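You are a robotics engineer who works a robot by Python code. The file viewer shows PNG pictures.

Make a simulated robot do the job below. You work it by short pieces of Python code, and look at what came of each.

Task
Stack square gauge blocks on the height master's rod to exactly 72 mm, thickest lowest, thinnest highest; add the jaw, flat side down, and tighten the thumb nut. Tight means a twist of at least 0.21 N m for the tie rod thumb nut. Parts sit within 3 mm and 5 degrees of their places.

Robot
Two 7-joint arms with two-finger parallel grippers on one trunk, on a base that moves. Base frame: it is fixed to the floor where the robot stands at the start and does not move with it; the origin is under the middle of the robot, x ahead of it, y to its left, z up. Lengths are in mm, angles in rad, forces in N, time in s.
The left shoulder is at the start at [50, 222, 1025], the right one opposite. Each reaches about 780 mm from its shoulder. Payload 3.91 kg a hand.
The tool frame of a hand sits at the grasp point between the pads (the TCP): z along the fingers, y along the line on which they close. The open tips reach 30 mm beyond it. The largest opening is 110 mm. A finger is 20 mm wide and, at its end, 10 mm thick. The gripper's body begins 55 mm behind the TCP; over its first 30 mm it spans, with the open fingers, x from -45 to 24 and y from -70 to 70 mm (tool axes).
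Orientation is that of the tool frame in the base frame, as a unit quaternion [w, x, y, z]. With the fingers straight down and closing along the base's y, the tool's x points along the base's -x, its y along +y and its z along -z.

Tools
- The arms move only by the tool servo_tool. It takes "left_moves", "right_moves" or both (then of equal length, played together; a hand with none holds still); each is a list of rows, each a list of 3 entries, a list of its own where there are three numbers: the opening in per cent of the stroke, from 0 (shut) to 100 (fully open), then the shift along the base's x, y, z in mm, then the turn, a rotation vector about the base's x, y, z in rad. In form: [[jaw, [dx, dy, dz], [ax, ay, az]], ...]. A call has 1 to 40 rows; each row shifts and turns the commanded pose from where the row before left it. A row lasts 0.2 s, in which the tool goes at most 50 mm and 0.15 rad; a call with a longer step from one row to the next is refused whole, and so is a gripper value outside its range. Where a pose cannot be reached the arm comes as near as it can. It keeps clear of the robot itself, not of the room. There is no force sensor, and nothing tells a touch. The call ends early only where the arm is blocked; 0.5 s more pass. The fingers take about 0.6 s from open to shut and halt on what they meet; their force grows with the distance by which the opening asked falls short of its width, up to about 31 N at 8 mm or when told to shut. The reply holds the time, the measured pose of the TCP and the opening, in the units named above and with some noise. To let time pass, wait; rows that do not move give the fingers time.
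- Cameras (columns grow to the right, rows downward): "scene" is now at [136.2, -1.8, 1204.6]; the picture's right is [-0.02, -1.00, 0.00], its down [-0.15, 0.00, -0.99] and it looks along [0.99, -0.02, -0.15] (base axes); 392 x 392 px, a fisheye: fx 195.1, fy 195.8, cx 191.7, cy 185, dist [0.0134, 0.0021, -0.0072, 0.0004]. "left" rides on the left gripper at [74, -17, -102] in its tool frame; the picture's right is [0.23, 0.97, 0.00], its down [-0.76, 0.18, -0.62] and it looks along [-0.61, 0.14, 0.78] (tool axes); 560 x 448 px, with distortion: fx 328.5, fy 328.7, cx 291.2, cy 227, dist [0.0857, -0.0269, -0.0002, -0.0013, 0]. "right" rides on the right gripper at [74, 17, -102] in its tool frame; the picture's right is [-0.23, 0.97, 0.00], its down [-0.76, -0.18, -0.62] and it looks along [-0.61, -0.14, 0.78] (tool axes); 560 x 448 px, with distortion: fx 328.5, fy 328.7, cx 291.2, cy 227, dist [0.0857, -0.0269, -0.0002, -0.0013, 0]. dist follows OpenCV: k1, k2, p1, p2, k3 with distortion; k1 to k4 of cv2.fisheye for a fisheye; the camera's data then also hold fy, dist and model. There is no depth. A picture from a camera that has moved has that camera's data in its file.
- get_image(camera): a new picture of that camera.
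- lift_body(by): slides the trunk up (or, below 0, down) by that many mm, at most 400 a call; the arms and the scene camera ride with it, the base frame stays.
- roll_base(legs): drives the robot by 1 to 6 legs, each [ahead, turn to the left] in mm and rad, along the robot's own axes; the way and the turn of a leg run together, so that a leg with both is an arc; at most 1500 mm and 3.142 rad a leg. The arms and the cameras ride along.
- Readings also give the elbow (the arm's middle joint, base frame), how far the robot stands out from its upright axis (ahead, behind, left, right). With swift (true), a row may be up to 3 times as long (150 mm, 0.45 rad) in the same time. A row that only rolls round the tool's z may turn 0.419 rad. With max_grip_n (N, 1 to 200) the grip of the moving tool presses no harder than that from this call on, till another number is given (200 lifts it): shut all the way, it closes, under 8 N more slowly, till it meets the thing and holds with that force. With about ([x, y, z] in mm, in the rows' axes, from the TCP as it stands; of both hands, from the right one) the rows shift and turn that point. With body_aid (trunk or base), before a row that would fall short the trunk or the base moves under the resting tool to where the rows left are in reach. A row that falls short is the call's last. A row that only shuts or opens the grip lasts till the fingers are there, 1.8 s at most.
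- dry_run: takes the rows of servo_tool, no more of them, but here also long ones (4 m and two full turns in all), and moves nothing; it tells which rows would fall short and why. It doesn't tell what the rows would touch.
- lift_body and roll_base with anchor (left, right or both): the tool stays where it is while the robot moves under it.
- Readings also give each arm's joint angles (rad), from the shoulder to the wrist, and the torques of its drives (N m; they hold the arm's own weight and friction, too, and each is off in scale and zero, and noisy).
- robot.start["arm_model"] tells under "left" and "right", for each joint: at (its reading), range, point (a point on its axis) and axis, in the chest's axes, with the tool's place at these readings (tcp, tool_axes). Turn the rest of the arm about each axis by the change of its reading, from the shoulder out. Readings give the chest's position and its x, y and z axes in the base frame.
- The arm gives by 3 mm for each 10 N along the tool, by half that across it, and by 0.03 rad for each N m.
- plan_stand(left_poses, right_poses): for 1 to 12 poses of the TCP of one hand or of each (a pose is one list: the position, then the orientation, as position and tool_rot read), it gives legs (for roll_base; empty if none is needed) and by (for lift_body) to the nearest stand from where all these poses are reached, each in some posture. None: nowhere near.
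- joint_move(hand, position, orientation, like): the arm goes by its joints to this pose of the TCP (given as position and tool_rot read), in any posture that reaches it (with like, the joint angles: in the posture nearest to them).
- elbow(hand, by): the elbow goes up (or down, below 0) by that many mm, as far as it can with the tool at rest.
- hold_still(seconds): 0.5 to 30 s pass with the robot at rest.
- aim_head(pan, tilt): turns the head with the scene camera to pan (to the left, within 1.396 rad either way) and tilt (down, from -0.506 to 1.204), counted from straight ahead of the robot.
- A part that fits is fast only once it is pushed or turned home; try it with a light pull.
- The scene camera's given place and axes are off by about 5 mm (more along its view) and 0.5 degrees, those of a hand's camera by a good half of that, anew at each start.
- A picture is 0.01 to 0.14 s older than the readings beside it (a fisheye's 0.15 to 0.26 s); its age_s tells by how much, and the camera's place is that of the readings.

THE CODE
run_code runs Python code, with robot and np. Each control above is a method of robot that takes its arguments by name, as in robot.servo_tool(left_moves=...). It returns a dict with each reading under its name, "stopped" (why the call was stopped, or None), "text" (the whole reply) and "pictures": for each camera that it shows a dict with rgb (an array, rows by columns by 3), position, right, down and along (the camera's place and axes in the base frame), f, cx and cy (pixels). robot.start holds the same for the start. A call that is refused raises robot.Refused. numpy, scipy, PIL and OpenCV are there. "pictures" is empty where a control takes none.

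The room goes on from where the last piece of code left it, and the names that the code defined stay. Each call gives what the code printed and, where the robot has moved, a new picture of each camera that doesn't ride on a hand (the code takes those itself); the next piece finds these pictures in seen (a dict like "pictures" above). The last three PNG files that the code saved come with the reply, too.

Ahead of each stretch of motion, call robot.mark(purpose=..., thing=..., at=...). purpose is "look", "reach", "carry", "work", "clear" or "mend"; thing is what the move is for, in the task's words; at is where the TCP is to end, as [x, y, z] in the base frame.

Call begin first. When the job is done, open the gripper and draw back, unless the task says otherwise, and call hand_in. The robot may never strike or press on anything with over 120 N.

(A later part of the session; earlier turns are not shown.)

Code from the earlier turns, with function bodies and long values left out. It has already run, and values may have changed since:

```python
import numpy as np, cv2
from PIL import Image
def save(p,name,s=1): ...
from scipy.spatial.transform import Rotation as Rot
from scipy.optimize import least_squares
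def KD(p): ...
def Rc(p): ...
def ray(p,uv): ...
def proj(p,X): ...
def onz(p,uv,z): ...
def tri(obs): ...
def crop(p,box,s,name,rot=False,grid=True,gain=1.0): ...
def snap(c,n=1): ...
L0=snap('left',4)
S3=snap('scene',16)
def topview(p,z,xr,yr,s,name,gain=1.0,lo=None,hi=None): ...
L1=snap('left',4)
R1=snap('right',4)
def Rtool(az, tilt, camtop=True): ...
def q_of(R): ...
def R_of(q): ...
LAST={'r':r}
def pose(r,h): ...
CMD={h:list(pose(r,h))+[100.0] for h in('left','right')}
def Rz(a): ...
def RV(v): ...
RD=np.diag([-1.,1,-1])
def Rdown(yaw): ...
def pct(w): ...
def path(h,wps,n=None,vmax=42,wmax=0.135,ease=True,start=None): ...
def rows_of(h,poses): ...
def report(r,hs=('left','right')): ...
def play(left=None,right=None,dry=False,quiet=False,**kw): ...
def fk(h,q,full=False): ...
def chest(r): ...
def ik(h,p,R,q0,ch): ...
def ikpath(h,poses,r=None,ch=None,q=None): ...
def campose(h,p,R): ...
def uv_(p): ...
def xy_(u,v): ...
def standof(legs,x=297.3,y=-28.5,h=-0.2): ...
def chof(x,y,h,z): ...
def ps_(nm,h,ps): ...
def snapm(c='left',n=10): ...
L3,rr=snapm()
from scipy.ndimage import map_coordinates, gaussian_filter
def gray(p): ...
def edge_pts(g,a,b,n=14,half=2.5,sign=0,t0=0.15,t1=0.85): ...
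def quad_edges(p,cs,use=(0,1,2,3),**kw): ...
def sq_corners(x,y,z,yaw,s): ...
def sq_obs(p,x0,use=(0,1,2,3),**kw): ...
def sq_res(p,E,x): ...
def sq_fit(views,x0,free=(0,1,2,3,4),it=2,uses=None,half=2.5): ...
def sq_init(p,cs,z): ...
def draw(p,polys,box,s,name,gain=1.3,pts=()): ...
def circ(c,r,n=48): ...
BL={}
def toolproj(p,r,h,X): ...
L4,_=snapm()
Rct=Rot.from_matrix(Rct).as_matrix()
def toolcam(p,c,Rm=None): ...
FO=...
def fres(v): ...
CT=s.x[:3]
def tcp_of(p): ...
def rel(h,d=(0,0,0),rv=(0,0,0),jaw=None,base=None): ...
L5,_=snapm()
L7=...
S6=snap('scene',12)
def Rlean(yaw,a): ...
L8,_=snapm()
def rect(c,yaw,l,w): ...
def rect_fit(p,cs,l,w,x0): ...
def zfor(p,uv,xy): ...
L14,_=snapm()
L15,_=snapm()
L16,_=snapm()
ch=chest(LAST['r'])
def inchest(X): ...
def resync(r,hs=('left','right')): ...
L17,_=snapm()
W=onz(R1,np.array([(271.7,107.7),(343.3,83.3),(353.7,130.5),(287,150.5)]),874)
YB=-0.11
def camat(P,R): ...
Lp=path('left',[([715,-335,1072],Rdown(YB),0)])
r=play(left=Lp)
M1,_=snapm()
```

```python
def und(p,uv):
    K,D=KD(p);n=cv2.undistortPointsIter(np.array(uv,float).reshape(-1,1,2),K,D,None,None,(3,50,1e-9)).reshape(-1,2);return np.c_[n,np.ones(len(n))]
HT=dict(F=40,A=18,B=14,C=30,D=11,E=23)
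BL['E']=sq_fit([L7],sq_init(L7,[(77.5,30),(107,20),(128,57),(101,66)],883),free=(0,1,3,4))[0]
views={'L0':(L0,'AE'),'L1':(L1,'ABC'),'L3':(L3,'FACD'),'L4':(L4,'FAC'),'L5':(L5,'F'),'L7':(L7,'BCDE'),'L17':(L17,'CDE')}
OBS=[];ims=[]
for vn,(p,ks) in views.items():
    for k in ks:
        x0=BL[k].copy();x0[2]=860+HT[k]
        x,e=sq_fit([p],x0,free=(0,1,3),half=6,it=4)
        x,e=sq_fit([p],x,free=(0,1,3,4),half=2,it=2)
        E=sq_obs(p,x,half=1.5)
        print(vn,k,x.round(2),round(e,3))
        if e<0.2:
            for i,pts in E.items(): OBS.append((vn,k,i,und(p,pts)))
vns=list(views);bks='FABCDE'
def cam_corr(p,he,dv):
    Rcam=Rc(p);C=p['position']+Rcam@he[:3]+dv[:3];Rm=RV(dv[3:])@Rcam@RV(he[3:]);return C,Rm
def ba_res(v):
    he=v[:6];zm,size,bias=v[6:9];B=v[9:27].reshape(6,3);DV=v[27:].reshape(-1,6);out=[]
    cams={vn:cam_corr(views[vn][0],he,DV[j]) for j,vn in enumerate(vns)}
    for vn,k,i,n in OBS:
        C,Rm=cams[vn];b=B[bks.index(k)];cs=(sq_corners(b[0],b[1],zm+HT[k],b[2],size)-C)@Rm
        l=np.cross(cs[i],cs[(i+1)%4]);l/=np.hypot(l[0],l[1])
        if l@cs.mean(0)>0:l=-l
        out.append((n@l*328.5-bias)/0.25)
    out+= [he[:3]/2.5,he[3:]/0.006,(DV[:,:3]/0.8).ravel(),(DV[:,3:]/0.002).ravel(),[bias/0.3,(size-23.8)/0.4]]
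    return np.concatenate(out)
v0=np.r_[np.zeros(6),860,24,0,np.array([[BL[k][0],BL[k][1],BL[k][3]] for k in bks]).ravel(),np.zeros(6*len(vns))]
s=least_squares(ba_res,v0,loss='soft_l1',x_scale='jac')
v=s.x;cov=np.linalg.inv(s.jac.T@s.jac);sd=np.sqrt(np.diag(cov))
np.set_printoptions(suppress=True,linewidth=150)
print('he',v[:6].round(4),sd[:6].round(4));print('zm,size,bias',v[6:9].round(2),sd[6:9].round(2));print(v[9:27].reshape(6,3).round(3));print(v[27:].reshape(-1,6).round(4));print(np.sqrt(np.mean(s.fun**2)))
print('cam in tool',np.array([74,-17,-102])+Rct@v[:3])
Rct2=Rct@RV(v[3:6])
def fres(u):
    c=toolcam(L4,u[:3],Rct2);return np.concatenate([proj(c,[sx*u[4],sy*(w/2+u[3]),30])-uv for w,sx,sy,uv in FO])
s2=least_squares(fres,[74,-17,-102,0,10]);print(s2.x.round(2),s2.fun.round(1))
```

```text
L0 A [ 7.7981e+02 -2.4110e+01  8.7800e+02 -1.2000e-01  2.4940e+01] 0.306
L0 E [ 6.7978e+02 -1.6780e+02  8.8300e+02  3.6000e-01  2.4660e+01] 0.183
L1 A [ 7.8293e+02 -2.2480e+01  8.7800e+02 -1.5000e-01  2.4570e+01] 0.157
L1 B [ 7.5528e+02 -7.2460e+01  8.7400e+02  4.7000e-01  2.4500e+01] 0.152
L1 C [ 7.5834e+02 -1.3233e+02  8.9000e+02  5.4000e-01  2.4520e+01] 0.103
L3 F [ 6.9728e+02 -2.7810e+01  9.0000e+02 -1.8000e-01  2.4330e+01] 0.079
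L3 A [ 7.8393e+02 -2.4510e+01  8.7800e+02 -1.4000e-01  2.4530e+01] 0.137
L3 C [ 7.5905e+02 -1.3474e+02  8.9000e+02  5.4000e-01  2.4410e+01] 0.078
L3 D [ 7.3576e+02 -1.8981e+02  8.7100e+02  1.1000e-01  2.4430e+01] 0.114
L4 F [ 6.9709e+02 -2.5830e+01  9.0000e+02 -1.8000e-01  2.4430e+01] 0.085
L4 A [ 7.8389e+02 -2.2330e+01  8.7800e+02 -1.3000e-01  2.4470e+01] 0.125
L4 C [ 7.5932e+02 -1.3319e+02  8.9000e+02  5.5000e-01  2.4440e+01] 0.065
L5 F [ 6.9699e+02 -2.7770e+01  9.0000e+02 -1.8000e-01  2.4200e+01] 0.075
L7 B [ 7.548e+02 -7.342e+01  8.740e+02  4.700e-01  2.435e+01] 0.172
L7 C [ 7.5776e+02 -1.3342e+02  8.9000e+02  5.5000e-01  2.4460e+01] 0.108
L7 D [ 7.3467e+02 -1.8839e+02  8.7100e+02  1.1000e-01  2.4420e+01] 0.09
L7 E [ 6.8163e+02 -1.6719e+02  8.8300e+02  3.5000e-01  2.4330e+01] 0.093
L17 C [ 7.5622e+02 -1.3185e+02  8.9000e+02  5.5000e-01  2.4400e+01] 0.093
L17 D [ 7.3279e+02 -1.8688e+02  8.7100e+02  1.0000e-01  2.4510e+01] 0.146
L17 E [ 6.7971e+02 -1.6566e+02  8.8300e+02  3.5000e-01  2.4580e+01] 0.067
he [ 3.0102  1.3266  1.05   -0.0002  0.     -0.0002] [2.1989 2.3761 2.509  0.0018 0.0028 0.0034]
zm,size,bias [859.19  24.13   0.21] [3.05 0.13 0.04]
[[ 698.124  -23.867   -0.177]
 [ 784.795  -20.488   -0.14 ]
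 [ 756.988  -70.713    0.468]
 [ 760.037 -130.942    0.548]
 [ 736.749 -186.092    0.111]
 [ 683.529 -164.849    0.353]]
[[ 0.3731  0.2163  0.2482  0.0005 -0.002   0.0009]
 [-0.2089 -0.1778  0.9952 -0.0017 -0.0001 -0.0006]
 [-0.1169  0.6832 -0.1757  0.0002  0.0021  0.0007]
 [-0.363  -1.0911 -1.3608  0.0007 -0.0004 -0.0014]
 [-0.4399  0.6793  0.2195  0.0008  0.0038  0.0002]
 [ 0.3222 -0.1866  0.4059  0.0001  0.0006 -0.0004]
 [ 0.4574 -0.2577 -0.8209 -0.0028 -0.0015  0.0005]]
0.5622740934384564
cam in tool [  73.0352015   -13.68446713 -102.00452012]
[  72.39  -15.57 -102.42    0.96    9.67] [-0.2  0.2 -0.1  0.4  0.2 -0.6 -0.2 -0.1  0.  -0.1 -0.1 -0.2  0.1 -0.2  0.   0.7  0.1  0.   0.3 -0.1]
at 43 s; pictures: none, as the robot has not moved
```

```python
SZ=24.1
def meas(p,X,T,half=1.8,sign=0,bias=0.2,minc=6):
    """X: 3D pts, T: tangents. returns edge uv (bias corrected), normals, valid"""
    g=gray(p);uv=proj(p,X);t=proj(p,X+T*0.05)-uv;t/=np.linalg.norm(t,axis=1)[:,None];nr=np.c_[t[:,1],-t[:,0]]
    s=np.arange(-half-1,half+1.01,0.1);out=[];ok=[]
    for c,n_,t_ in zip(uv,nr,t):
        v=0
        for k in(-0.7,0,0.7):
            pts=c+s[:,None]*n_+k*t_; v=v+map_coordinates(g,[pts[:,1],pts[:,0]],order=3,mode='nearest',prefilter=False)/3
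        g0=np.gradient(gaussian_filter(v,2))*10;gr=np.abs(g0) if sign==0 else g0*sign
        gr[:10]=0;gr[-10:]=0;i=np.argmax(gr);w=np.clip(gr[max(i-8,0):i+9]-0.6*gr[i],0,None)
        good=gr[i]>minc and 10<i<len(s)-11 and 2<c[0]<557 and 2<c[1]<445
        o=(s[max(i-8,0):i+9]@w/w.sum()+bias*np.sign(g0[i])) if w.sum()>0 else 0
        out.append(c+n_*o);ok.append(good)
    return np.array(out),nr,np.array(ok)
def seg(a,b,n=10,t0=.12,t1=.88):
    a=np.array(a,float);b=np.array(b,float);t=np.linspace(t0,t1,n)[:,None];return a+(b-a)*t,np.tile((b-a)/np.linalg.norm(b-a),(n,1))
def arc(c,r,a0=0,a1=360,n=24):
    t=np.radians(np.linspace(a0,a1,n,endpoint=(a1-a0)<360));return np.array(c,float)+np.c_[np.cos(t),np.sin(t),0*t]*r,np.c_[-np.sin(t),np.cos(t),0*t]
def cat(*parts): return np.vstack([a for a,b in parts]),np.vstack([b for a,b in parts])
def mfit(p,model,x0,free,halves=(4,2,1.5),prior=None,minc=6,sign=0):
    x=np.array(x0,float);free=list(free)
    for hf in halves:
        X,T=model(x);uv,nr,ok=meas(p,X,T,half=hf,minc=minc,sign=sign)
        def f(v):
            xx=x.copy();xx[free]=v;r_=((proj(p,model(xx)[0])-uv)*nr).sum(1)[ok]/0.2
            return r_ if prior is None else np.r_[r_,prior(xx)]
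        s=least_squares(f,x[free],loss='cauchy',f_scale=1.5,x_scale='jac');x[free]=s.x
    sd=np.sqrt(np.diag(np.linalg.pinv(s.jac.T@s.jac)))
    return x,dict(rms=float(np.sqrt(np.median(s.fun**2))*0.2),n=int(ok.sum()),sd=sd.round(3),uv=uv[ok])
def blk_model(h,bottom=True,sides=True):
    def m(x): # x,y,ztop,yaw,pitch,rhole
        a=SZ/2;parts=[seg([-a,-a,0],[-a,a,0]),seg([a,-a,0],[a,a,0]),arc([0,0,0],x[5],70,290,14)]
        if sides: parts+=[seg([-a,-a,0],[a,-a,0],8),seg([-a,a,0],[a,a,0],8)]
        if bottom: parts+=[seg([-a,-a,-h],[-a,a,-h]),seg([-a,-a,-h],[-a,-a,-h*0.55],6),seg([-a,a,-h],[-a,a,-h*0.55],6)]
        X,T=cat(*parts);R=Rz(x[3])@RV(np.array([0,x[4],0]));return X@R.T+x[:3],T@R.T
    return m
def tview(p,c=None):  # picture with camera placed in an ideal upright tool frame (TCP at origin, yaw 0)
    d=dict(p);d['position']=RD@CT;d['right'],d['down'],d['along']=(RD@Rct).T;return d
for nm,p in(('L14',L14),('L15',L15),('L16',L16),('L17',L17),('M1',M1)):
    x,i=mfit(tview(p),blk_model(40),[0,0,-10,0,0,4.1],(0,1,2,3,4,5),prior=lambda x:[x[4]/0.01],minc=2.5)
    print(nm,x.round(3),i['rms'],i['n'],i['sd'])
XH=x
im1=draw(tview(M1),[sq_corners(*x[:4],SZ),sq_corners(x[0],x[1],x[2]-40,x[3],SZ),circ(x[:3],x[5])],(245,115,335,235),7,None,pts=i['uv'])
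def plat_model(x): return arc(x[:3],x[3],n=60)
xp,i=mfit(M1,plat_model,[*onz(M1,(237,57),874)[:2],874,22],(0,1,3));print(xp,i['rms'],i['n'])
xq,i2=mfit(R1,plat_model,[*onz(R1,(314,120.5),874)[:2],874,22],(0,1,3));print(xq,i2['rms'],i2['n'])
print('tip',zfor(M1,(217.8,96.3),xp[:2]))
im2=draw(M1,[circ(xp[:3],xp[3]),circ([xp[0],xp[1],874],3),circ([xp[0],xp[1],966],2.5)],(195,5,285,125),7,None,pts=i['uv'],gain=1.0)
Image.fromarray(np.hstack([im1,im2])).save('a.png')
```

```text
L14 [ -0.15   -0.127 -11.07    0.001  -0.      4.447] 0.108523300056547 68 [0.098 0.028 0.147 0.003 0.002 0.034]
L15 [-0.039  0.118 -8.894  0.001 -0.001  4.441] 0.13422823329709951 66 [0.105 0.043 0.165 0.003 0.001 0.034]
L16 [ 0.39   0.196 -9.583  0.003 -0.009  4.445] 0.2215361033815841 67 [0.122 0.051 0.186 0.004 0.002 0.04 ]
L17 [  1.03    0.361 -10.228   0.019   0.011   4.561] 0.22059782658291263 72 [0.144 0.042 0.218 0.005 0.002 0.029]
M1 [  2.503   0.708 -12.574   0.025   0.021   4.637] 0.1590344991212809 56 [0.167 0.055 0.287 0.005 0.002 0.029]
[ 708.04490978 -378.51810572  874.           22.24731374] 0.056138042804579825 58
[ 711.32998059 -374.77792652  874.           22.54777425] 0.06989004236280111 58
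tip [ 708.  -378.6  969.2]
at 43 s; pictures: a.png
```

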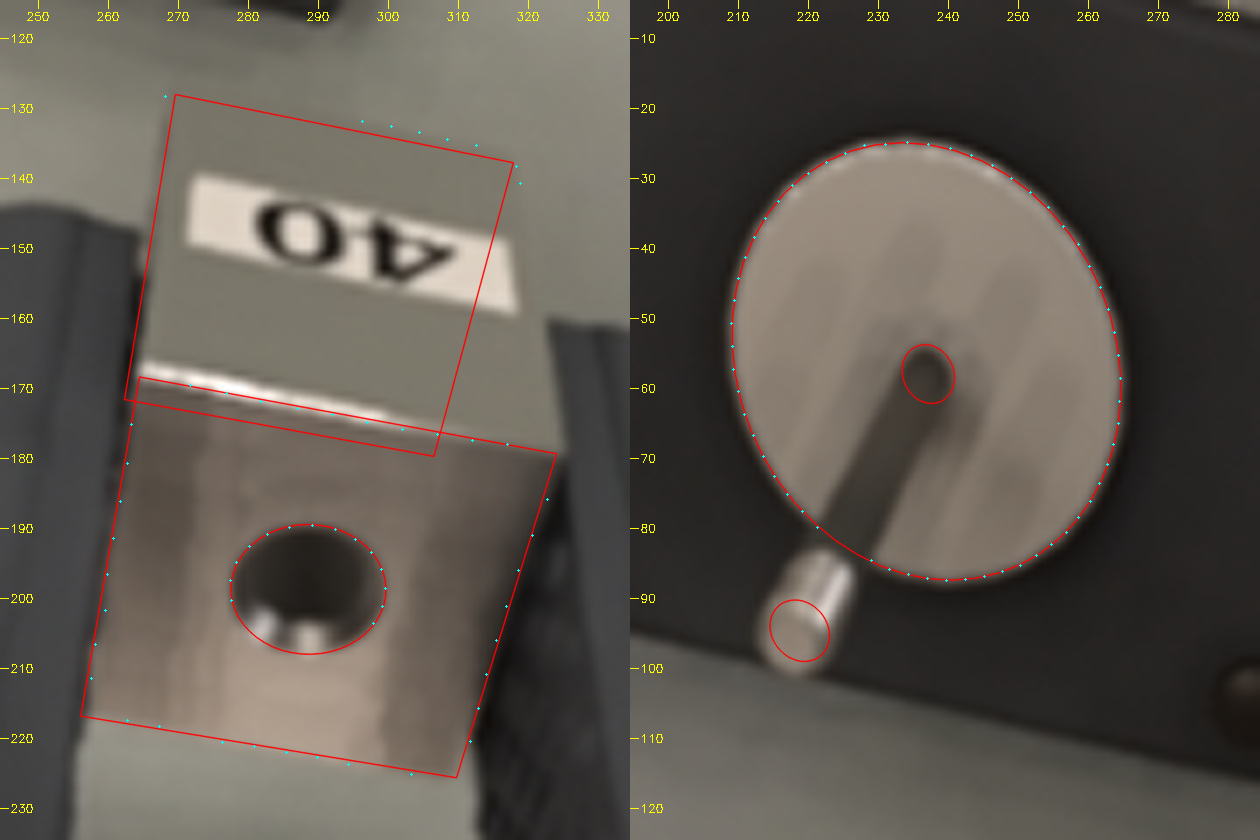

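```python
def shot(n=10,h='left'):
    p,_=snapm(h,n);p['r']=LAST['r'];p['cmd']=[np.array(CMD[h][0]),np.array(CMD[h][1])];return p
M1['r']=LAST['r']
xp,i=mfit(M1,plat_model,[708,-378.5,872,22.4],(0,1,3));P,Rt=tcp_of(M1);print(xp,P,M1['r']['left_position'])
d=np.r_[xp[:2]-P[:2],-12];rv=Rot.from_matrix(Rdown(YB)@Rt.T).as_rotvec();print(d,rv)
r=play(left=path('left',[rel('left',d,rv)],n=4))
M2=shot()
xp2,i=mfit(M2,plat_model,[*xp[:2],872,22.4],(0,1,3),halves=(6,3,1.5));P,Rt=tcp_of(M2);print(xp2,i['rms'],i['n'],P,Rot.from_matrix(Rt@RD.T).as_rotvec())
draw(M2,[circ(xp2[:3],xp2[3]),circ([xp2[0],xp2[1],872],3),circ([xp2[0],xp2[1],967],2.5)],(200,0,390,235),5,'a.png',pts=i['uv'],gain=1.2)
```

```text
[ 708.5016719  -378.75304036  872.           22.39657536] [ 713.85317993 -335.66460376 1070.19417039] [712.9, -334.4, 1069.9]
[ -5.35150802 -43.0884366  -12.        ] [-0.00398824  0.0028565   0.00265867]
left pos [ 711.  -376.9 1058.3] err [ 1.4  1.2 -1.7] roterr [ 0.    -0.001 -0.007] w 24.0 q [2.096, 0.094, -2.155, 1.025, -0.85, 1.452, -1.73] elbow [682.7, -91.0, 1269.4]
   tq [14.35, 2.05, 3.7, -3.8, -0.02, 0.02, -0.09]
stopped None t 44.6 chest [296.9, -30.0, 1130.3]
[ 708.18923771 -378.00437188  872.           22.37658901] 0.06785080234563091 58 [ 708.87811674 -378.82820143 1058.84048139] [-0.00402323  0.00242834 -0.11213715]
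at 45 s; pictures: scene, a.png
```

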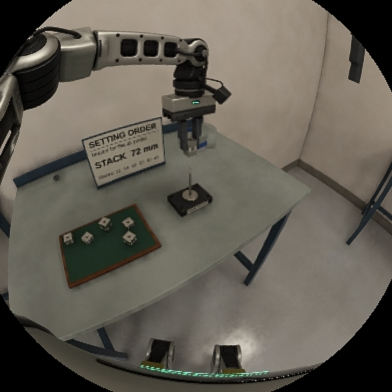

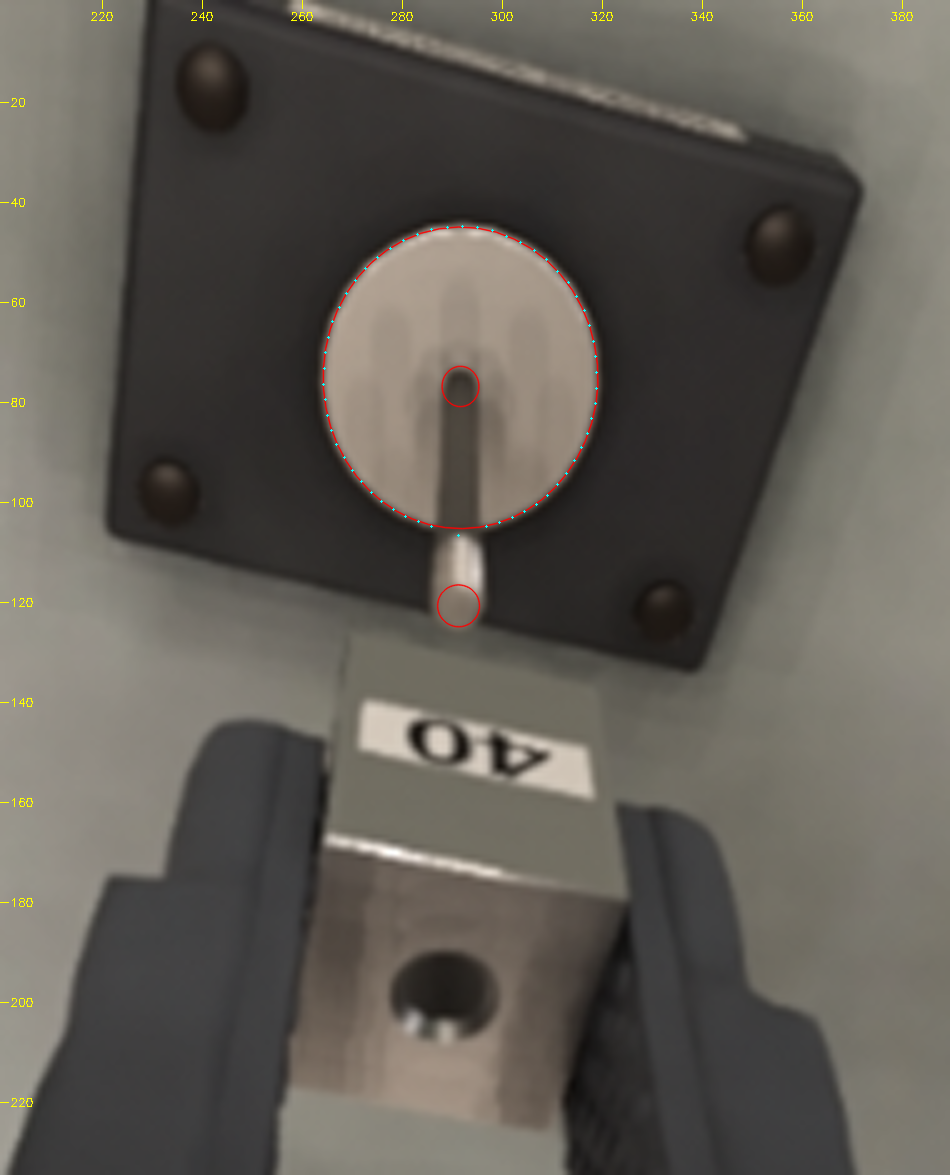

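```python
for k in range(2):
    r=robot.hold_still(seconds=0.5);LAST['r']=r
    p=shot(3);P,Rt=tcp_of(p)
    x,i=mfit(p,plat_model,xp2,(0,1,3),halves=(3,1.5))
    print(r['left_position'],r['left_tool_rot'],P.round(2),Rot.from_matrix(Rt@RD.T).as_rotvec().round(4),x.round(2),proj(p,x[:3]).round(2),list(r['pictures']))
print(proj(M2,xp2[:3]))
def plate_model(x): # cx,cy,z,yaw,L(x),W(y)
    a,b=x[4]/2,x[5]/2
    X,T=cat(seg([a,-b,0],[a,b,0],20),seg([-a,-b,0],[a,-b,0],14),seg([-a,b,0],[a,b,0],14));R=Rz(x[3]);return X@R.T+x[:3],T@R.T
for nm,p,c in(('M1',M1,xp),('M2',M2,xp2),('R1',R1,xq)):
    for z in(866,870):
        x,i=mfit(p,lambda x:plate_model(np.r_[x[:6]]),[c[0],c[1],z,YB,80,110],(1,3,4,5),halves=(6,3,1.5));print(nm,z,x.round(3),round(i['rms'],3),i['n'])
sc=dict(M1=[(181.5,79.5),(283.3,105),(299,29.8)],M2=[(242,17),(233.3,97.7),(332.3,121.5),(355.7,48.5)])
for nm,p in(('M1',M1),('M2',M2)):
    W=onz(p,np.array(sc[nm]),870);print(nm,((W-xp[:3])@Rz(YB)).round(1))
print('L17',((onz(L17,np.array([(170,219),(277.5,231.5)]),870)-xp[:3])@Rz(YB)).round(1))
crop(L17,(145,170,305,260),8,'a.png',gain=1.8)
```

```text
[711.2, -376.9, 1058.7] [-0.002, 0.057, 0.998, -0.002] [ 709.05 -378.88 1059.13] [-0.0038  0.0027 -0.1118] [ 708.07 -378.01  872.     22.37] [291.62  76.4 ] []
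[711.0, -377.0, 1058.7] [-0.001, 0.057, 0.998, -0.002] [ 708.88 -378.89 1059.14] [-0.0038  0.0025 -0.1119] [ 708.01 -378.    872.     22.38] [291.67  76.5 ] []
[291.60823828  76.82852832]
M1 866 [ 708.502 -378.468  866.      -0.112   80.009  111.263] 0.046 45
M1 870 [ 708.502 -378.114  870.      -0.112   77.161  109.816] 0.045 45
M2 866 [ 708.189 -378.162  866.      -0.112   79.739  111.028] 0.055 47
M2 870 [ 708.189 -378.374  870.      -0.112   76.68   109.524] 0.053 47
R1 866 [ 711.33  -374.791  866.      -0.112   81.802  112.051] 0.031 46
R1 870 [ 711.33  -374.595  870.      -0.112   78.063  110.978] 0.039 46
M1 [[ 28.  -44.1  -2. ]
 [ 28.4  44.5  -2. ]
 [-30.   44.7  -2. ]]
M2 [[-30.6 -43.7  -2. ]
 [ 27.5 -43.9  -2. ]
 [ 27.7  44.6  -2. ]
 [-30.5  44.9  -2. ]]
L17 [[-33.4 -42.   -2. ]
 [ 24.4  45.7  -2. ]]
at 46 s; pictures: scene, a.png
```

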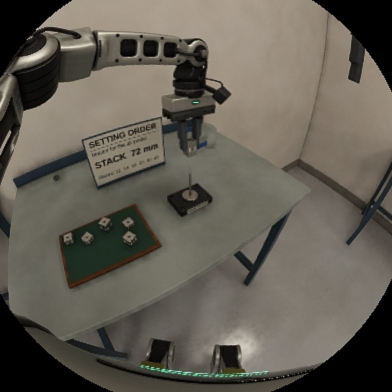

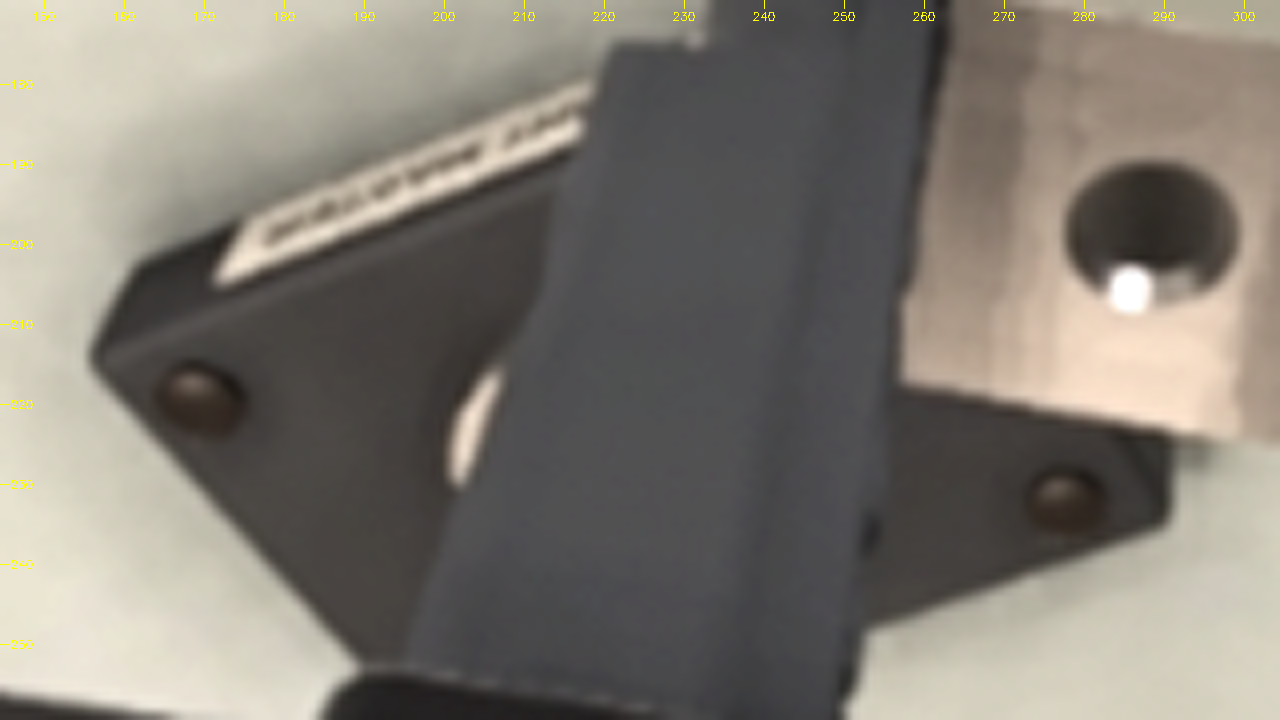

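```python
b=onz(L17,(161.3,203),850);print('corner',b.round(1),zfor(L17,(156,214),b[:2]))
def plat_model2(x): return arc(x[:3],22.0,110-0*360,470,60)
def rod_in(p,x0):
    x,i=mfit(p,lambda x:arc(x[:3],22.0,n=72),x0,(0,1,2),halves=(6,3,1.5));return x,i
for nm,p in(('M1',M1),('M2',M2),('now',p)):
    x,i=rod_in(p,[707.3,-378,876]);P,Rt=tcp_of(p)
    tip=zfor(p,(217.8,96.3) if nm=='M1' else (291.3,120.5),x[:2])
    hb=P+Rt@RD@np.array([-0.05,0.1,-8.9-40])
    print(nm,x.round(2),i['rms'].__round__(3),i['sd'],'tip',tip,'hole bottom',hb.round(2),'need',(x[:2]-hb[:2]).round(2))
crop(M2,(280,100,304,132),28,'a.png',gain=1.3)
crop(L14,(272,180,304,210),28,'b.png',gain=1.6)
```

```text
corner [ 659.7 -425.3  850. ] [ 660.2 -425.1  868.3]
M1 [ 707.28 -378.12  877.35] 0.068 [0.062 0.042 0.266] tip [ 707.3 -378.2  971.5] hole bottom [ 713.96 -335.37 1021.29] need [ -6.68 -42.76]
M2 [ 706.97 -378.14  876.84] 0.076 [0.069 0.031 0.274] tip [ 707.  -378.1  969.9] hole bottom [ 708.71 -378.91 1009.94] need [-1.74  0.78]
now [ 706.97 -378.14  876.84] 0.076 [0.069 0.031 0.274] tip [ 707.  -378.1  969.9] hole bottom [ 708.71 -378.91 1009.94] need [-1.74  0.78]
at 46 s; pictures: a.png, b.png
```

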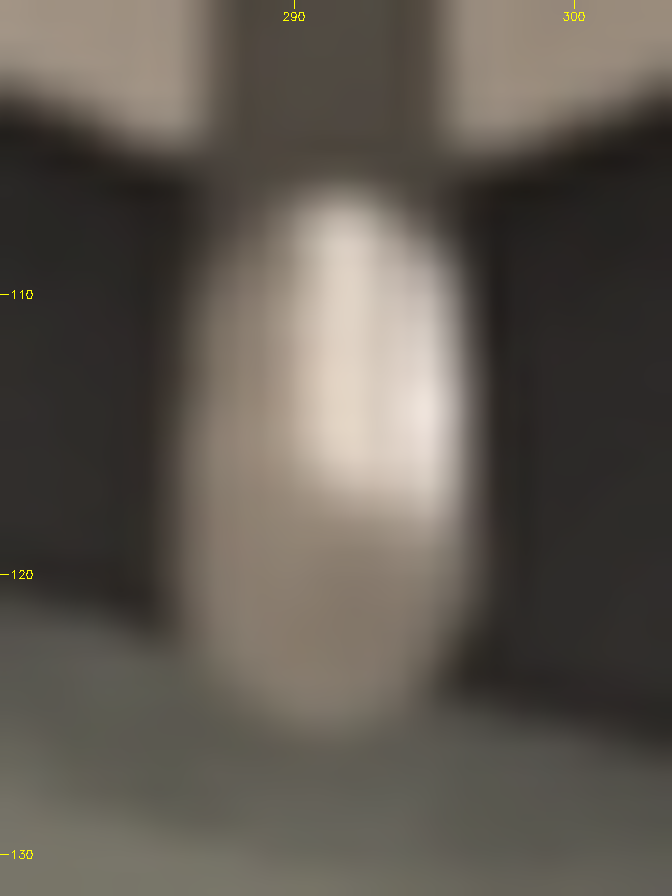

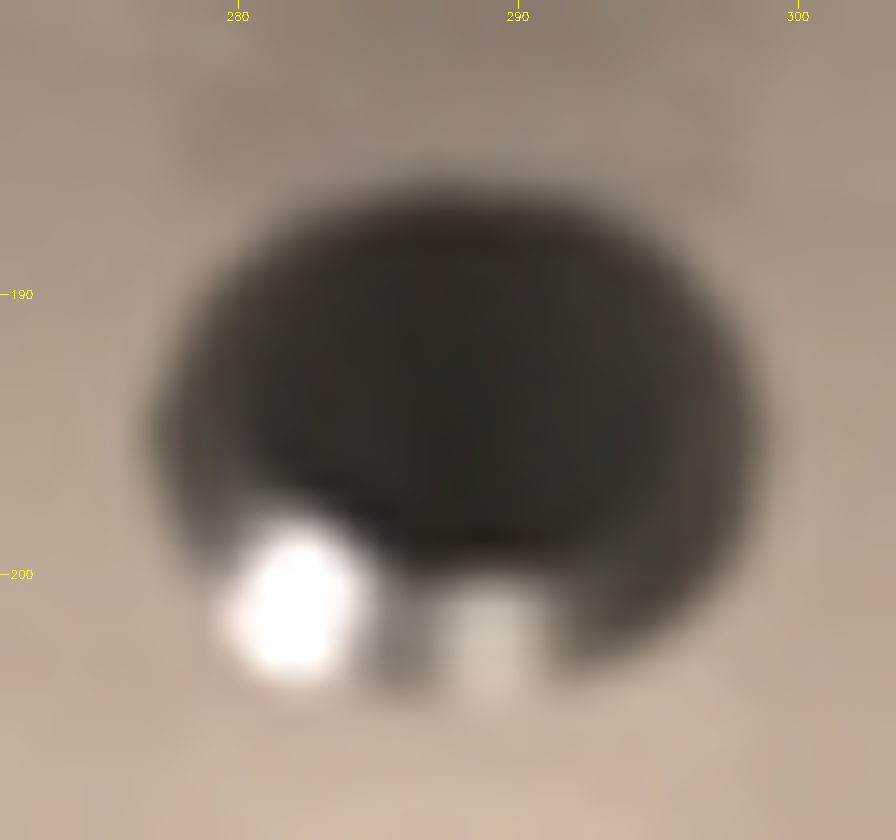

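```python
YB=-0.112
def check(p,inhand,h,x0=[707,-378,876.5],a0=0,a1=360,show=True):
    x,i=mfit(p,lambda x:arc(x[:3],22.0,a0,a1,n=72),x0,(0,1,2),halves=(6,3,1.5),prior=lambda x:[(x[2]-876.8)/0.5])
    P,Rt=tcp_of(p);hb=P+Rt@RD@(np.array(inhand)-[0,0,h]);rv=Rot.from_matrix(Rdown(YB)@Rt.T).as_rotvec()
    print('platen',x.round(2),round(i['rms'],3),i['n'],'hole bottom',hb.round(2),'need',(x[:2]-hb[:2]).round(2),'above platen',round(hb[2]-x[2],2),'rv',rv.round(4))
    if show: draw(p,[circ(x,22),circ(x,3),circ(x+[0,0,94],2.5),circ(hb,4.4),circ(hb+[0,0,h],4.4)],(190,10,400,245),4.5,'a.png',pts=i['uv'],gain=1.3)
    return x,hb,rv
IH=[-0.05,0.1,-8.9]
r=play(left=path('left',[rel('left',(-1.7,0.8,-36.3),(0.003,-0.002,0))],n=5))
M3=shot();x,hb,rv=check(M3,IH,40,a0=40,a1=320)
```

```text
left pos [ 706.4 -378.1 1022.2] err [-1.5 -0.8 -1.5] roterr [-0.003  0.003 -0.007] w 24.0 q [2.065, 0.098, -2.199, 1.087, -0.853, 1.36, -1.707] elbow [686.7, -90.9, 1260.7]
   tq [15.19, 1.67, 3.93, -3.63, -0.12, -0.02, -0.05]
stopped None t 47.0 chest [297.5, -29.3, 1128.0]
platen [ 706.13 -378.07  877.76] 0.075 72 hole bottom [ 705.87 -378.33  974.31] need [0.26 0.27] above platen 96.55 rv [ 0.0036 -0.0057  0.0025]
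at 47 s; pictures: scene, a.png
```

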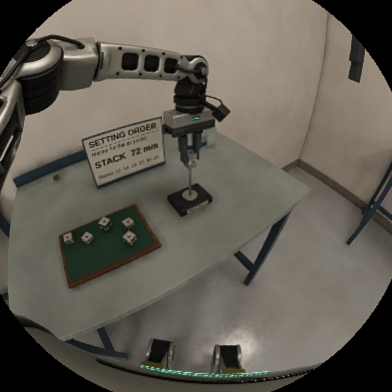

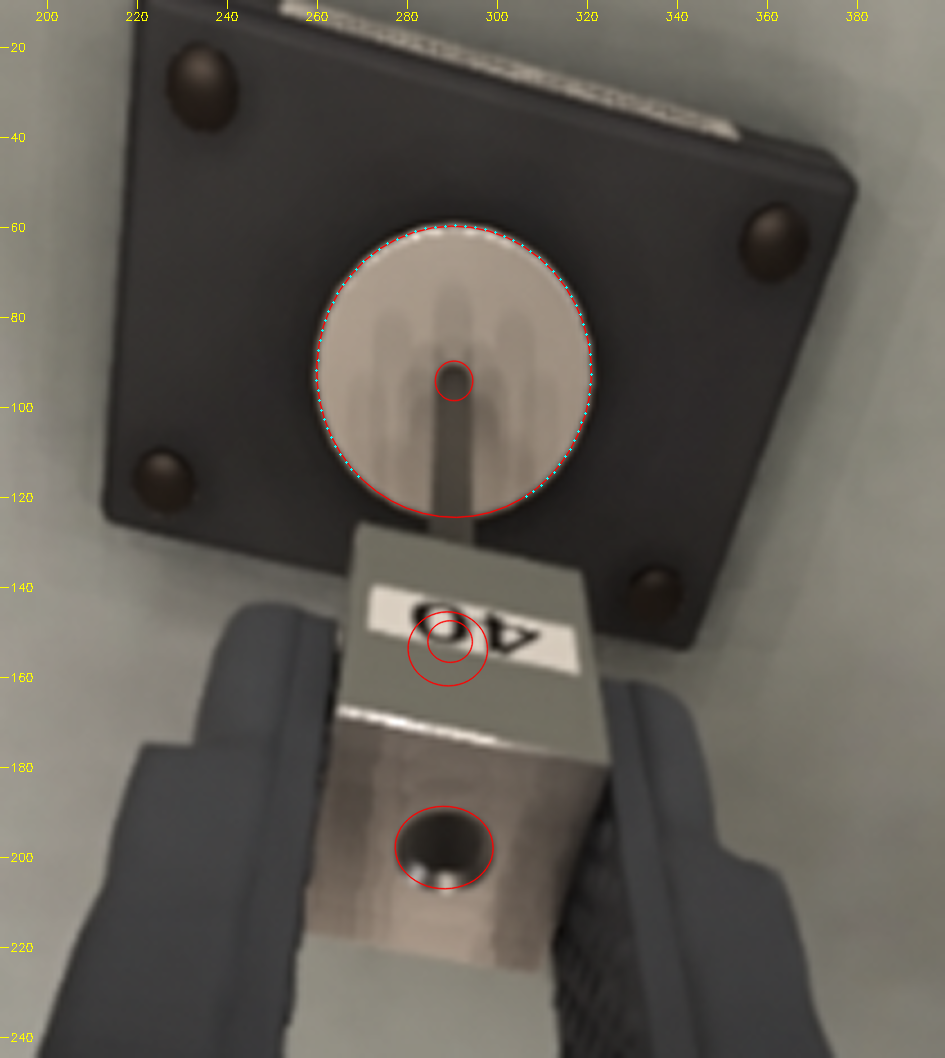

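```python
r=play(left=path('left',[rel('left',(0.25,0.25,-14))],n=4))
M4=shot();x,hb,rv=check(M4,IH,40,a0=55,a1=305)
```

```text
left pos [ 708.1 -377.4 1009.7] err [-0.1 -0.4  0. ] roterr [-0.003  0.001 -0.007] w 24.0 q [2.042, 0.099, -2.206, 1.098, -0.869, 1.333, -1.7] elbow [689.8, -94.0, 1254.9]
   tq [14.73, 1.5, 4.04, -3.89, -0.05, -0.05, -0.11]
stopped None t 48.2 chest [297.5, -29.2, 1128.0]
platen [ 706.76 -378.94  877.41] 0.079 72 hole bottom [ 707.07 -379.56  960.04] need [-0.31  0.63] above platen 82.63 rv [ 0.0025 -0.0029  0.0009]
at 48 s; pictures: scene, a.png
```

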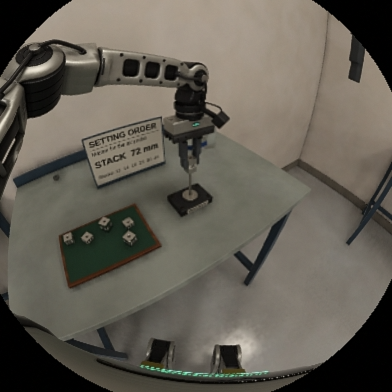

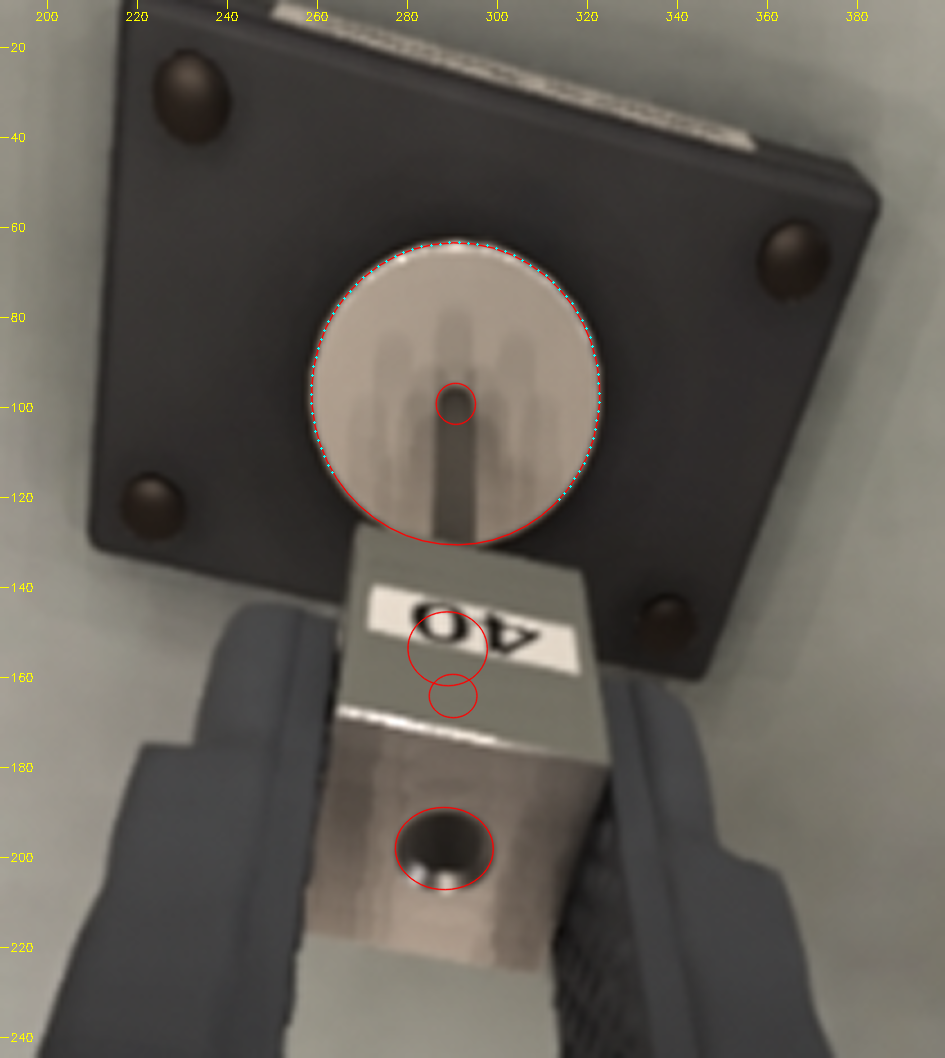

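```python
r=play(left=path('left',[rel('left',(-0.2,0.5,-76),(0.001,-0.001,0))],n=10))
M5=shot();x,hb,rv=check(M5,IH,40,a0=100,a1=250)
```

```text
left pos [ 708.  -376.8  932.9] err [ 0.  -0.3 -0.8] roterr [-0.     0.    -0.003] w 24.0 q [1.902, 0.106, -2.217, 1.133, -0.979, 1.21, -1.651] elbow [699.5, -104.8, 1216.1]
   tq [15.08, 0.38, 3.87, -3.68, -0.18, 0.41, -0.09]
stopped None t 50.5 chest [297.5, -29.3, 1128.5]
platen [ 706.55 -378.66  876.98] 0.072 72 hole bottom [ 706.84 -378.26  883.61] need [-0.29 -0.4 ] above platen 6.63 rv [-0.0027  0.0002 -0.0006]
at 51 s; pictures: scene, a.png
```

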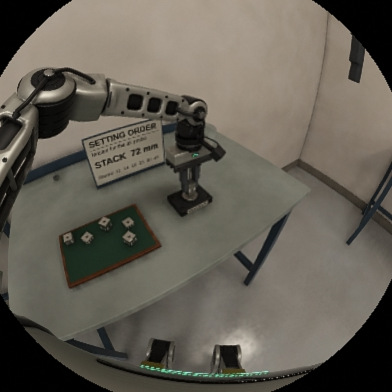

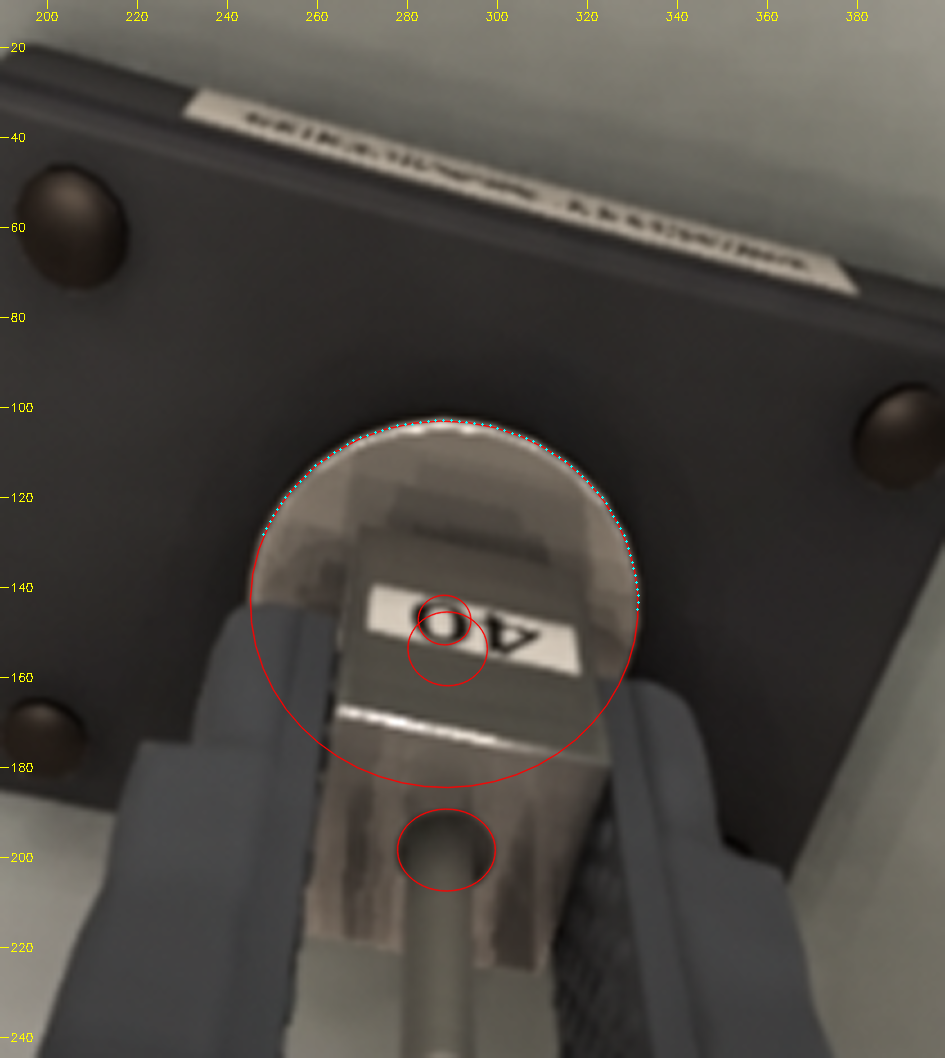

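```python
r=play(left=path('left',[rel('left',(-0.1,-0.2,-7.2))],n=3))
M6=shot();x,hb,rv=check(M6,IH,40,a0=100,a1=250,show=False)
robot.mark(purpose='clear',thing='40 mm gauge block',at=[708,-377,1015])
r=play(left=[rel('left',jaw=pct(32)),rel('left',jaw=pct(42)),rel('left',jaw=pct(42))],quiet=True)
M7=shot()
r=play(left=path('left',[rel('left',(0,0,88))],n=4),quiet=True)
M8=shot()
x8,e=sq_fit([M8],[707,-378.3,917,YB,24.2],free=(0,1,3,4),half=3,it=3);print(x8.round(3),e)
robot.mark(purpose='reach',thing='18 mm gauge block',at=[783,-22,892])
Lp=path('left',[([725,-300,1020],Rdown(-0.12),pct(42)),([775,-70,975],Rdown(-0.14),pct(42)),([783,-23,930],Rdown(-0.14),pct(42))])
print(ikpath('left',Lp))
r=play(left=Lp)
A1=shot();P,Rt=tcp_of(A1)
xa,e=sq_fit([A1],[783,-22,878,-0.14,24.3],free=(0,1,3,4),half=6,it=4);print(xa.round(3),e,'offset',(xa[:3]-P).round(2),Rot.from_matrix(Rt@RD.T).as_rotvec().round(3))
Image.fromarray(np.hstack([draw(M7,[],(220,70,370,270),3,None),draw(M8,[sq_corners(*x8)],(220,30,370,230),3,None),draw(A1,[sq_corners(*xa)],(200,70,380,270),3,None)])).save('a.png')
```

```text
left pos [ 708.7 -377.   926. ] err [ 0.8 -0.3 -0.5] roterr [ 0.002 -0.002 -0.003] w 24.0 q [1.888, 0.103, -2.22, 1.129, -0.984, 1.201, -1.649] elbow [702.2, -104.0, 1210.9]
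   tq [14.46, 0.62, 3.73, -3.59, -0.04, 0.0, -0.18]
stopped None t 51.4 chest [297.4, -29.2, 1128.5]
platen [ 708.74 -377.84  876.47] 0.064 72 hole bottom [ 709.15 -377.53  876.73] need [-0.41 -0.31] above platen 0.26 rv [-0.0041  0.0016 -0.0009]
[ 707.641 -378.097  917.      -0.111   24.374] 0.24360357931478574
(array([ 2.46,  1.41, -2.56,  2.15, -1.52,  1.42, -1.81]), np.float64(0.0))
left pos [783.2 -23.8 927.8] err [ 0.2 -0.8 -2.2] roterr [ 0.002 -0.006 -0.   ] w 41.9 q [2.059, 1.457, -2.136, 2.152, -1.574, 1.477, -1.803] elbow [733.1, 261.6, 1143.7]
   tq [5.74, -4.2, 4.69, 0.06, -0.11, -0.01, 0.0]
stopped None t 56.7 chest [296.1, -30.6, 1131.9]
[782.007 -23.662 878.     -0.138  24.37 ] 0.06346642581918427 offset [  0.88   0.68 -50.4 ] [ 0.002 -0.003 -0.139]
at 57 s; pictures: scene, a.png
```

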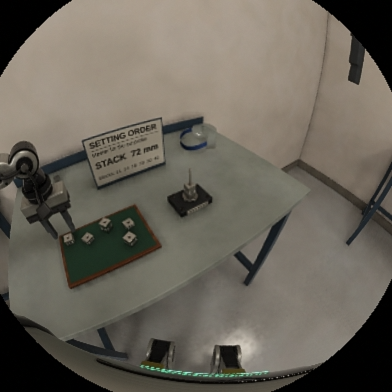

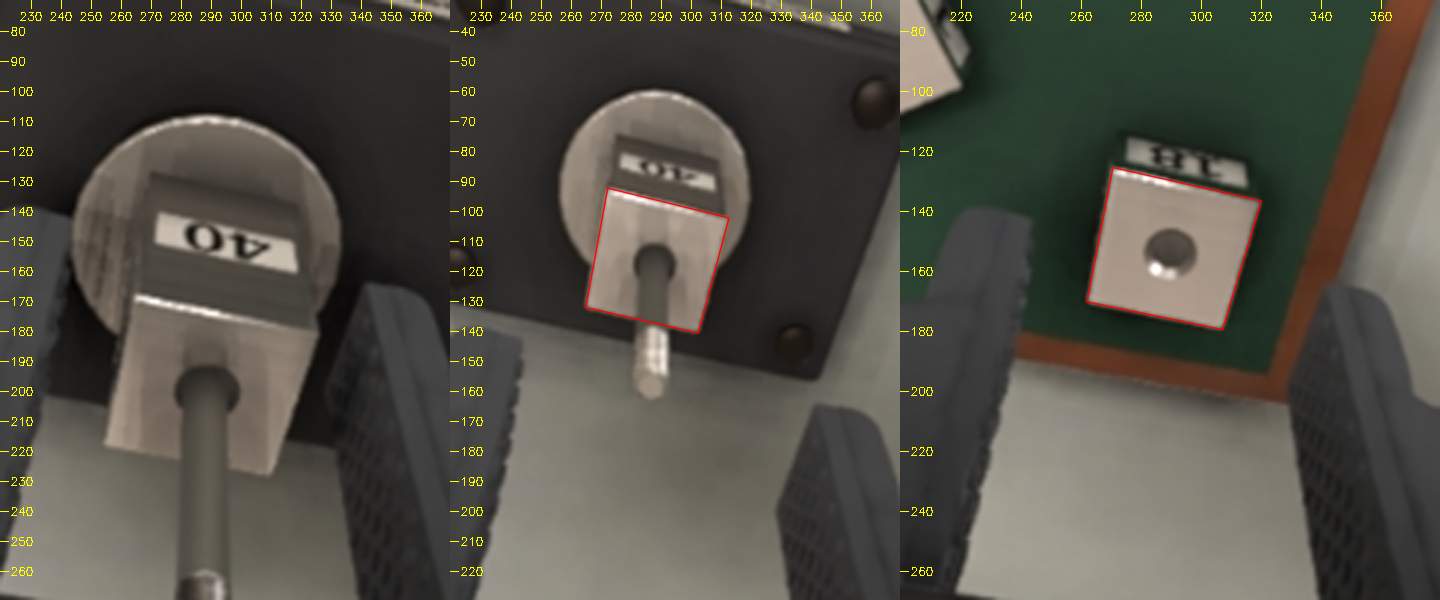

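```python
r=play(left=path('left',[rel('left',(0.9,0.7,-36),(-0.001,0.002,0.001),pct(36))],n=4))
A2=shot()
xa2,i=mfit(tview(A2),blk_model(18,bottom=False),[0,0,-14.4,0,0,4.4],(0,1,2,3,5),minc=2.5);print('in tool',xa2.round(3),i['rms'])
if np.hypot(*xa2[:2])<2.5:
    r=play(left=[rel('left',jaw=0)]*4)
    A3=shot()
    robot.mark(purpose='carry',thing='18 mm gauge block',at=[708,-377,949])
    r=play(left=path('left',[rel('left',(0,0,12))],n=3))
    A4=shot()
    for p in(A3,A4):
        x,i=mfit(tview(p),blk_model(18,bottom=False),xa2,(0,1,2,3,5),minc=2.5);print('in tool',x.round(3),i['rms'])
    Image.fromarray(np.hstack([draw(p,[],(220,110,370,260),3,None) for p in(A2,A3,A4)])).save('a.png')
```

```text
left pos [783.6 -22.6 892.8] err [-0.3 -0.3 -1.2] roterr [0.003 0.002 0.001] w 36.0 q [1.97, 1.445, -2.176, 2.133, -1.641, 1.368, -1.803] elbow [739.1, 254.9, 1141.1]
   tq [6.4, -3.28, 5.34, 0.23, -0.01, 0.11, -0.09]
stopped None t 58.0 chest [296.1, -30.4, 1131.9]
in tool [  0.154  -0.696 -14.077  -0.001   0.      4.482] 0.10450543574736496
left pos [783.6 -22.7 892.9] err [-0.3 -0.4 -1.1] roterr [ 0.003 -0.     0.001] w 23.2 q [1.97, 1.447, -2.176, 2.133, -1.641, 1.37, -1.803] elbow [739.1, 254.9, 1141.1]
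   tq [5.98, -3.31, 5.11, 0.3, 0.0, 0.1, -0.15]
stopped None t 59.2 chest [296.1, -30.5, 1131.9]
left pos [784.4 -21.8 905.3] err [ 0.5  0.5 -0.7] roterr [ 0.003  0.002 -0.001] w 23.2 q [1.991, 1.456, -2.15, 2.136, -1.616, 1.41, -1.812] elbow [735.4, 258.7, 1141.4]
   tq [6.15, -3.08, 5.67, 0.35, -0.14, 0.13, -0.07]
stopped None t 60.3 chest [296.2, -30.5, 1131.9]
in tool [  0.277   0.074 -14.361  -0.011   0.      4.448] 0.09295677714284215
in tool [  0.378   0.106 -14.556  -0.007   0.      4.428] 0.12052581343786002
at 60 s; pictures: scene, a.png
```

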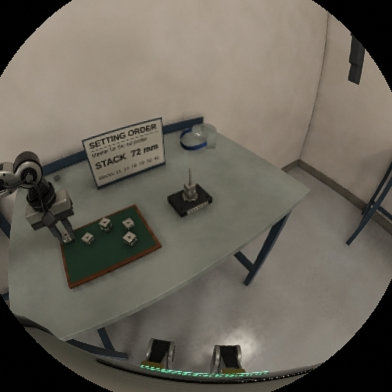

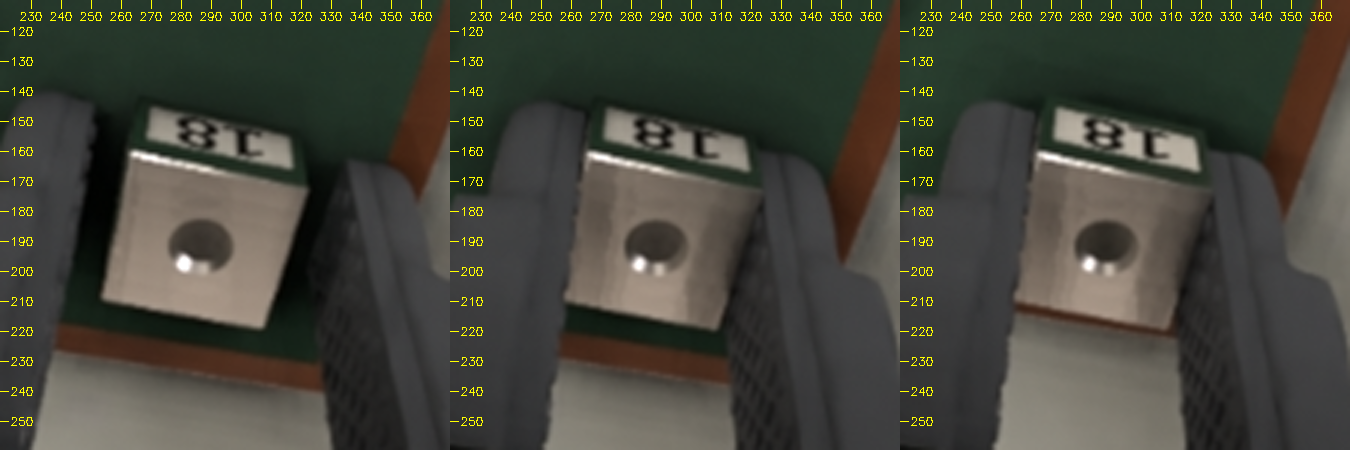

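```python
IH=[0.15,0.1,-14.1]
RC=M5['cmd'][1];print(M5['cmd'][0],M3['cmd'][0],Rot.from_matrix(RC@RD.T).as_rotvec())
Lp=path('left',[([778,-45,945],Rdown(-0.135),0),([735,-250,1015],Rdown(-0.12),0),([711,-360,1020],RC,0),([707.8,-376.9,1012],RC,0)])
r=play(left=Lp)
A5=shot();x,hb,rv=check(A5,IH,18,a0=70,a1=290)
```

```text
[ 707.99849198 -376.5384366   933.7       ] [ 707.94849198 -377.2884366  1023.7       ] [ 0.00001594 -0.00014823 -0.10734111]
left pos [ 708.5 -377.1 1008.5] err [ 0.7 -0.2 -3.5] roterr [ 0.006 -0.002 -0.003] w 23.2 q [1.862, 0.183, -1.855, 1.096, -1.213, 1.508, -1.595] elbow [713.8, -89.3, 1209.0]
   tq [15.31, 1.14, 5.03, -2.05, -0.1, -0.04, -0.08]
stopped None t 63.1 chest [296.2, -30.5, 1132.1]
platen [ 707.63 -377.84  876.27] 0.088 72 hole bottom [ 708.04 -378.11  976.51] need [-0.41  0.28] above platen 100.25 rv [-0.0031  0.0017 -0.    ]
at 63 s; pictures: scene, a.png
```

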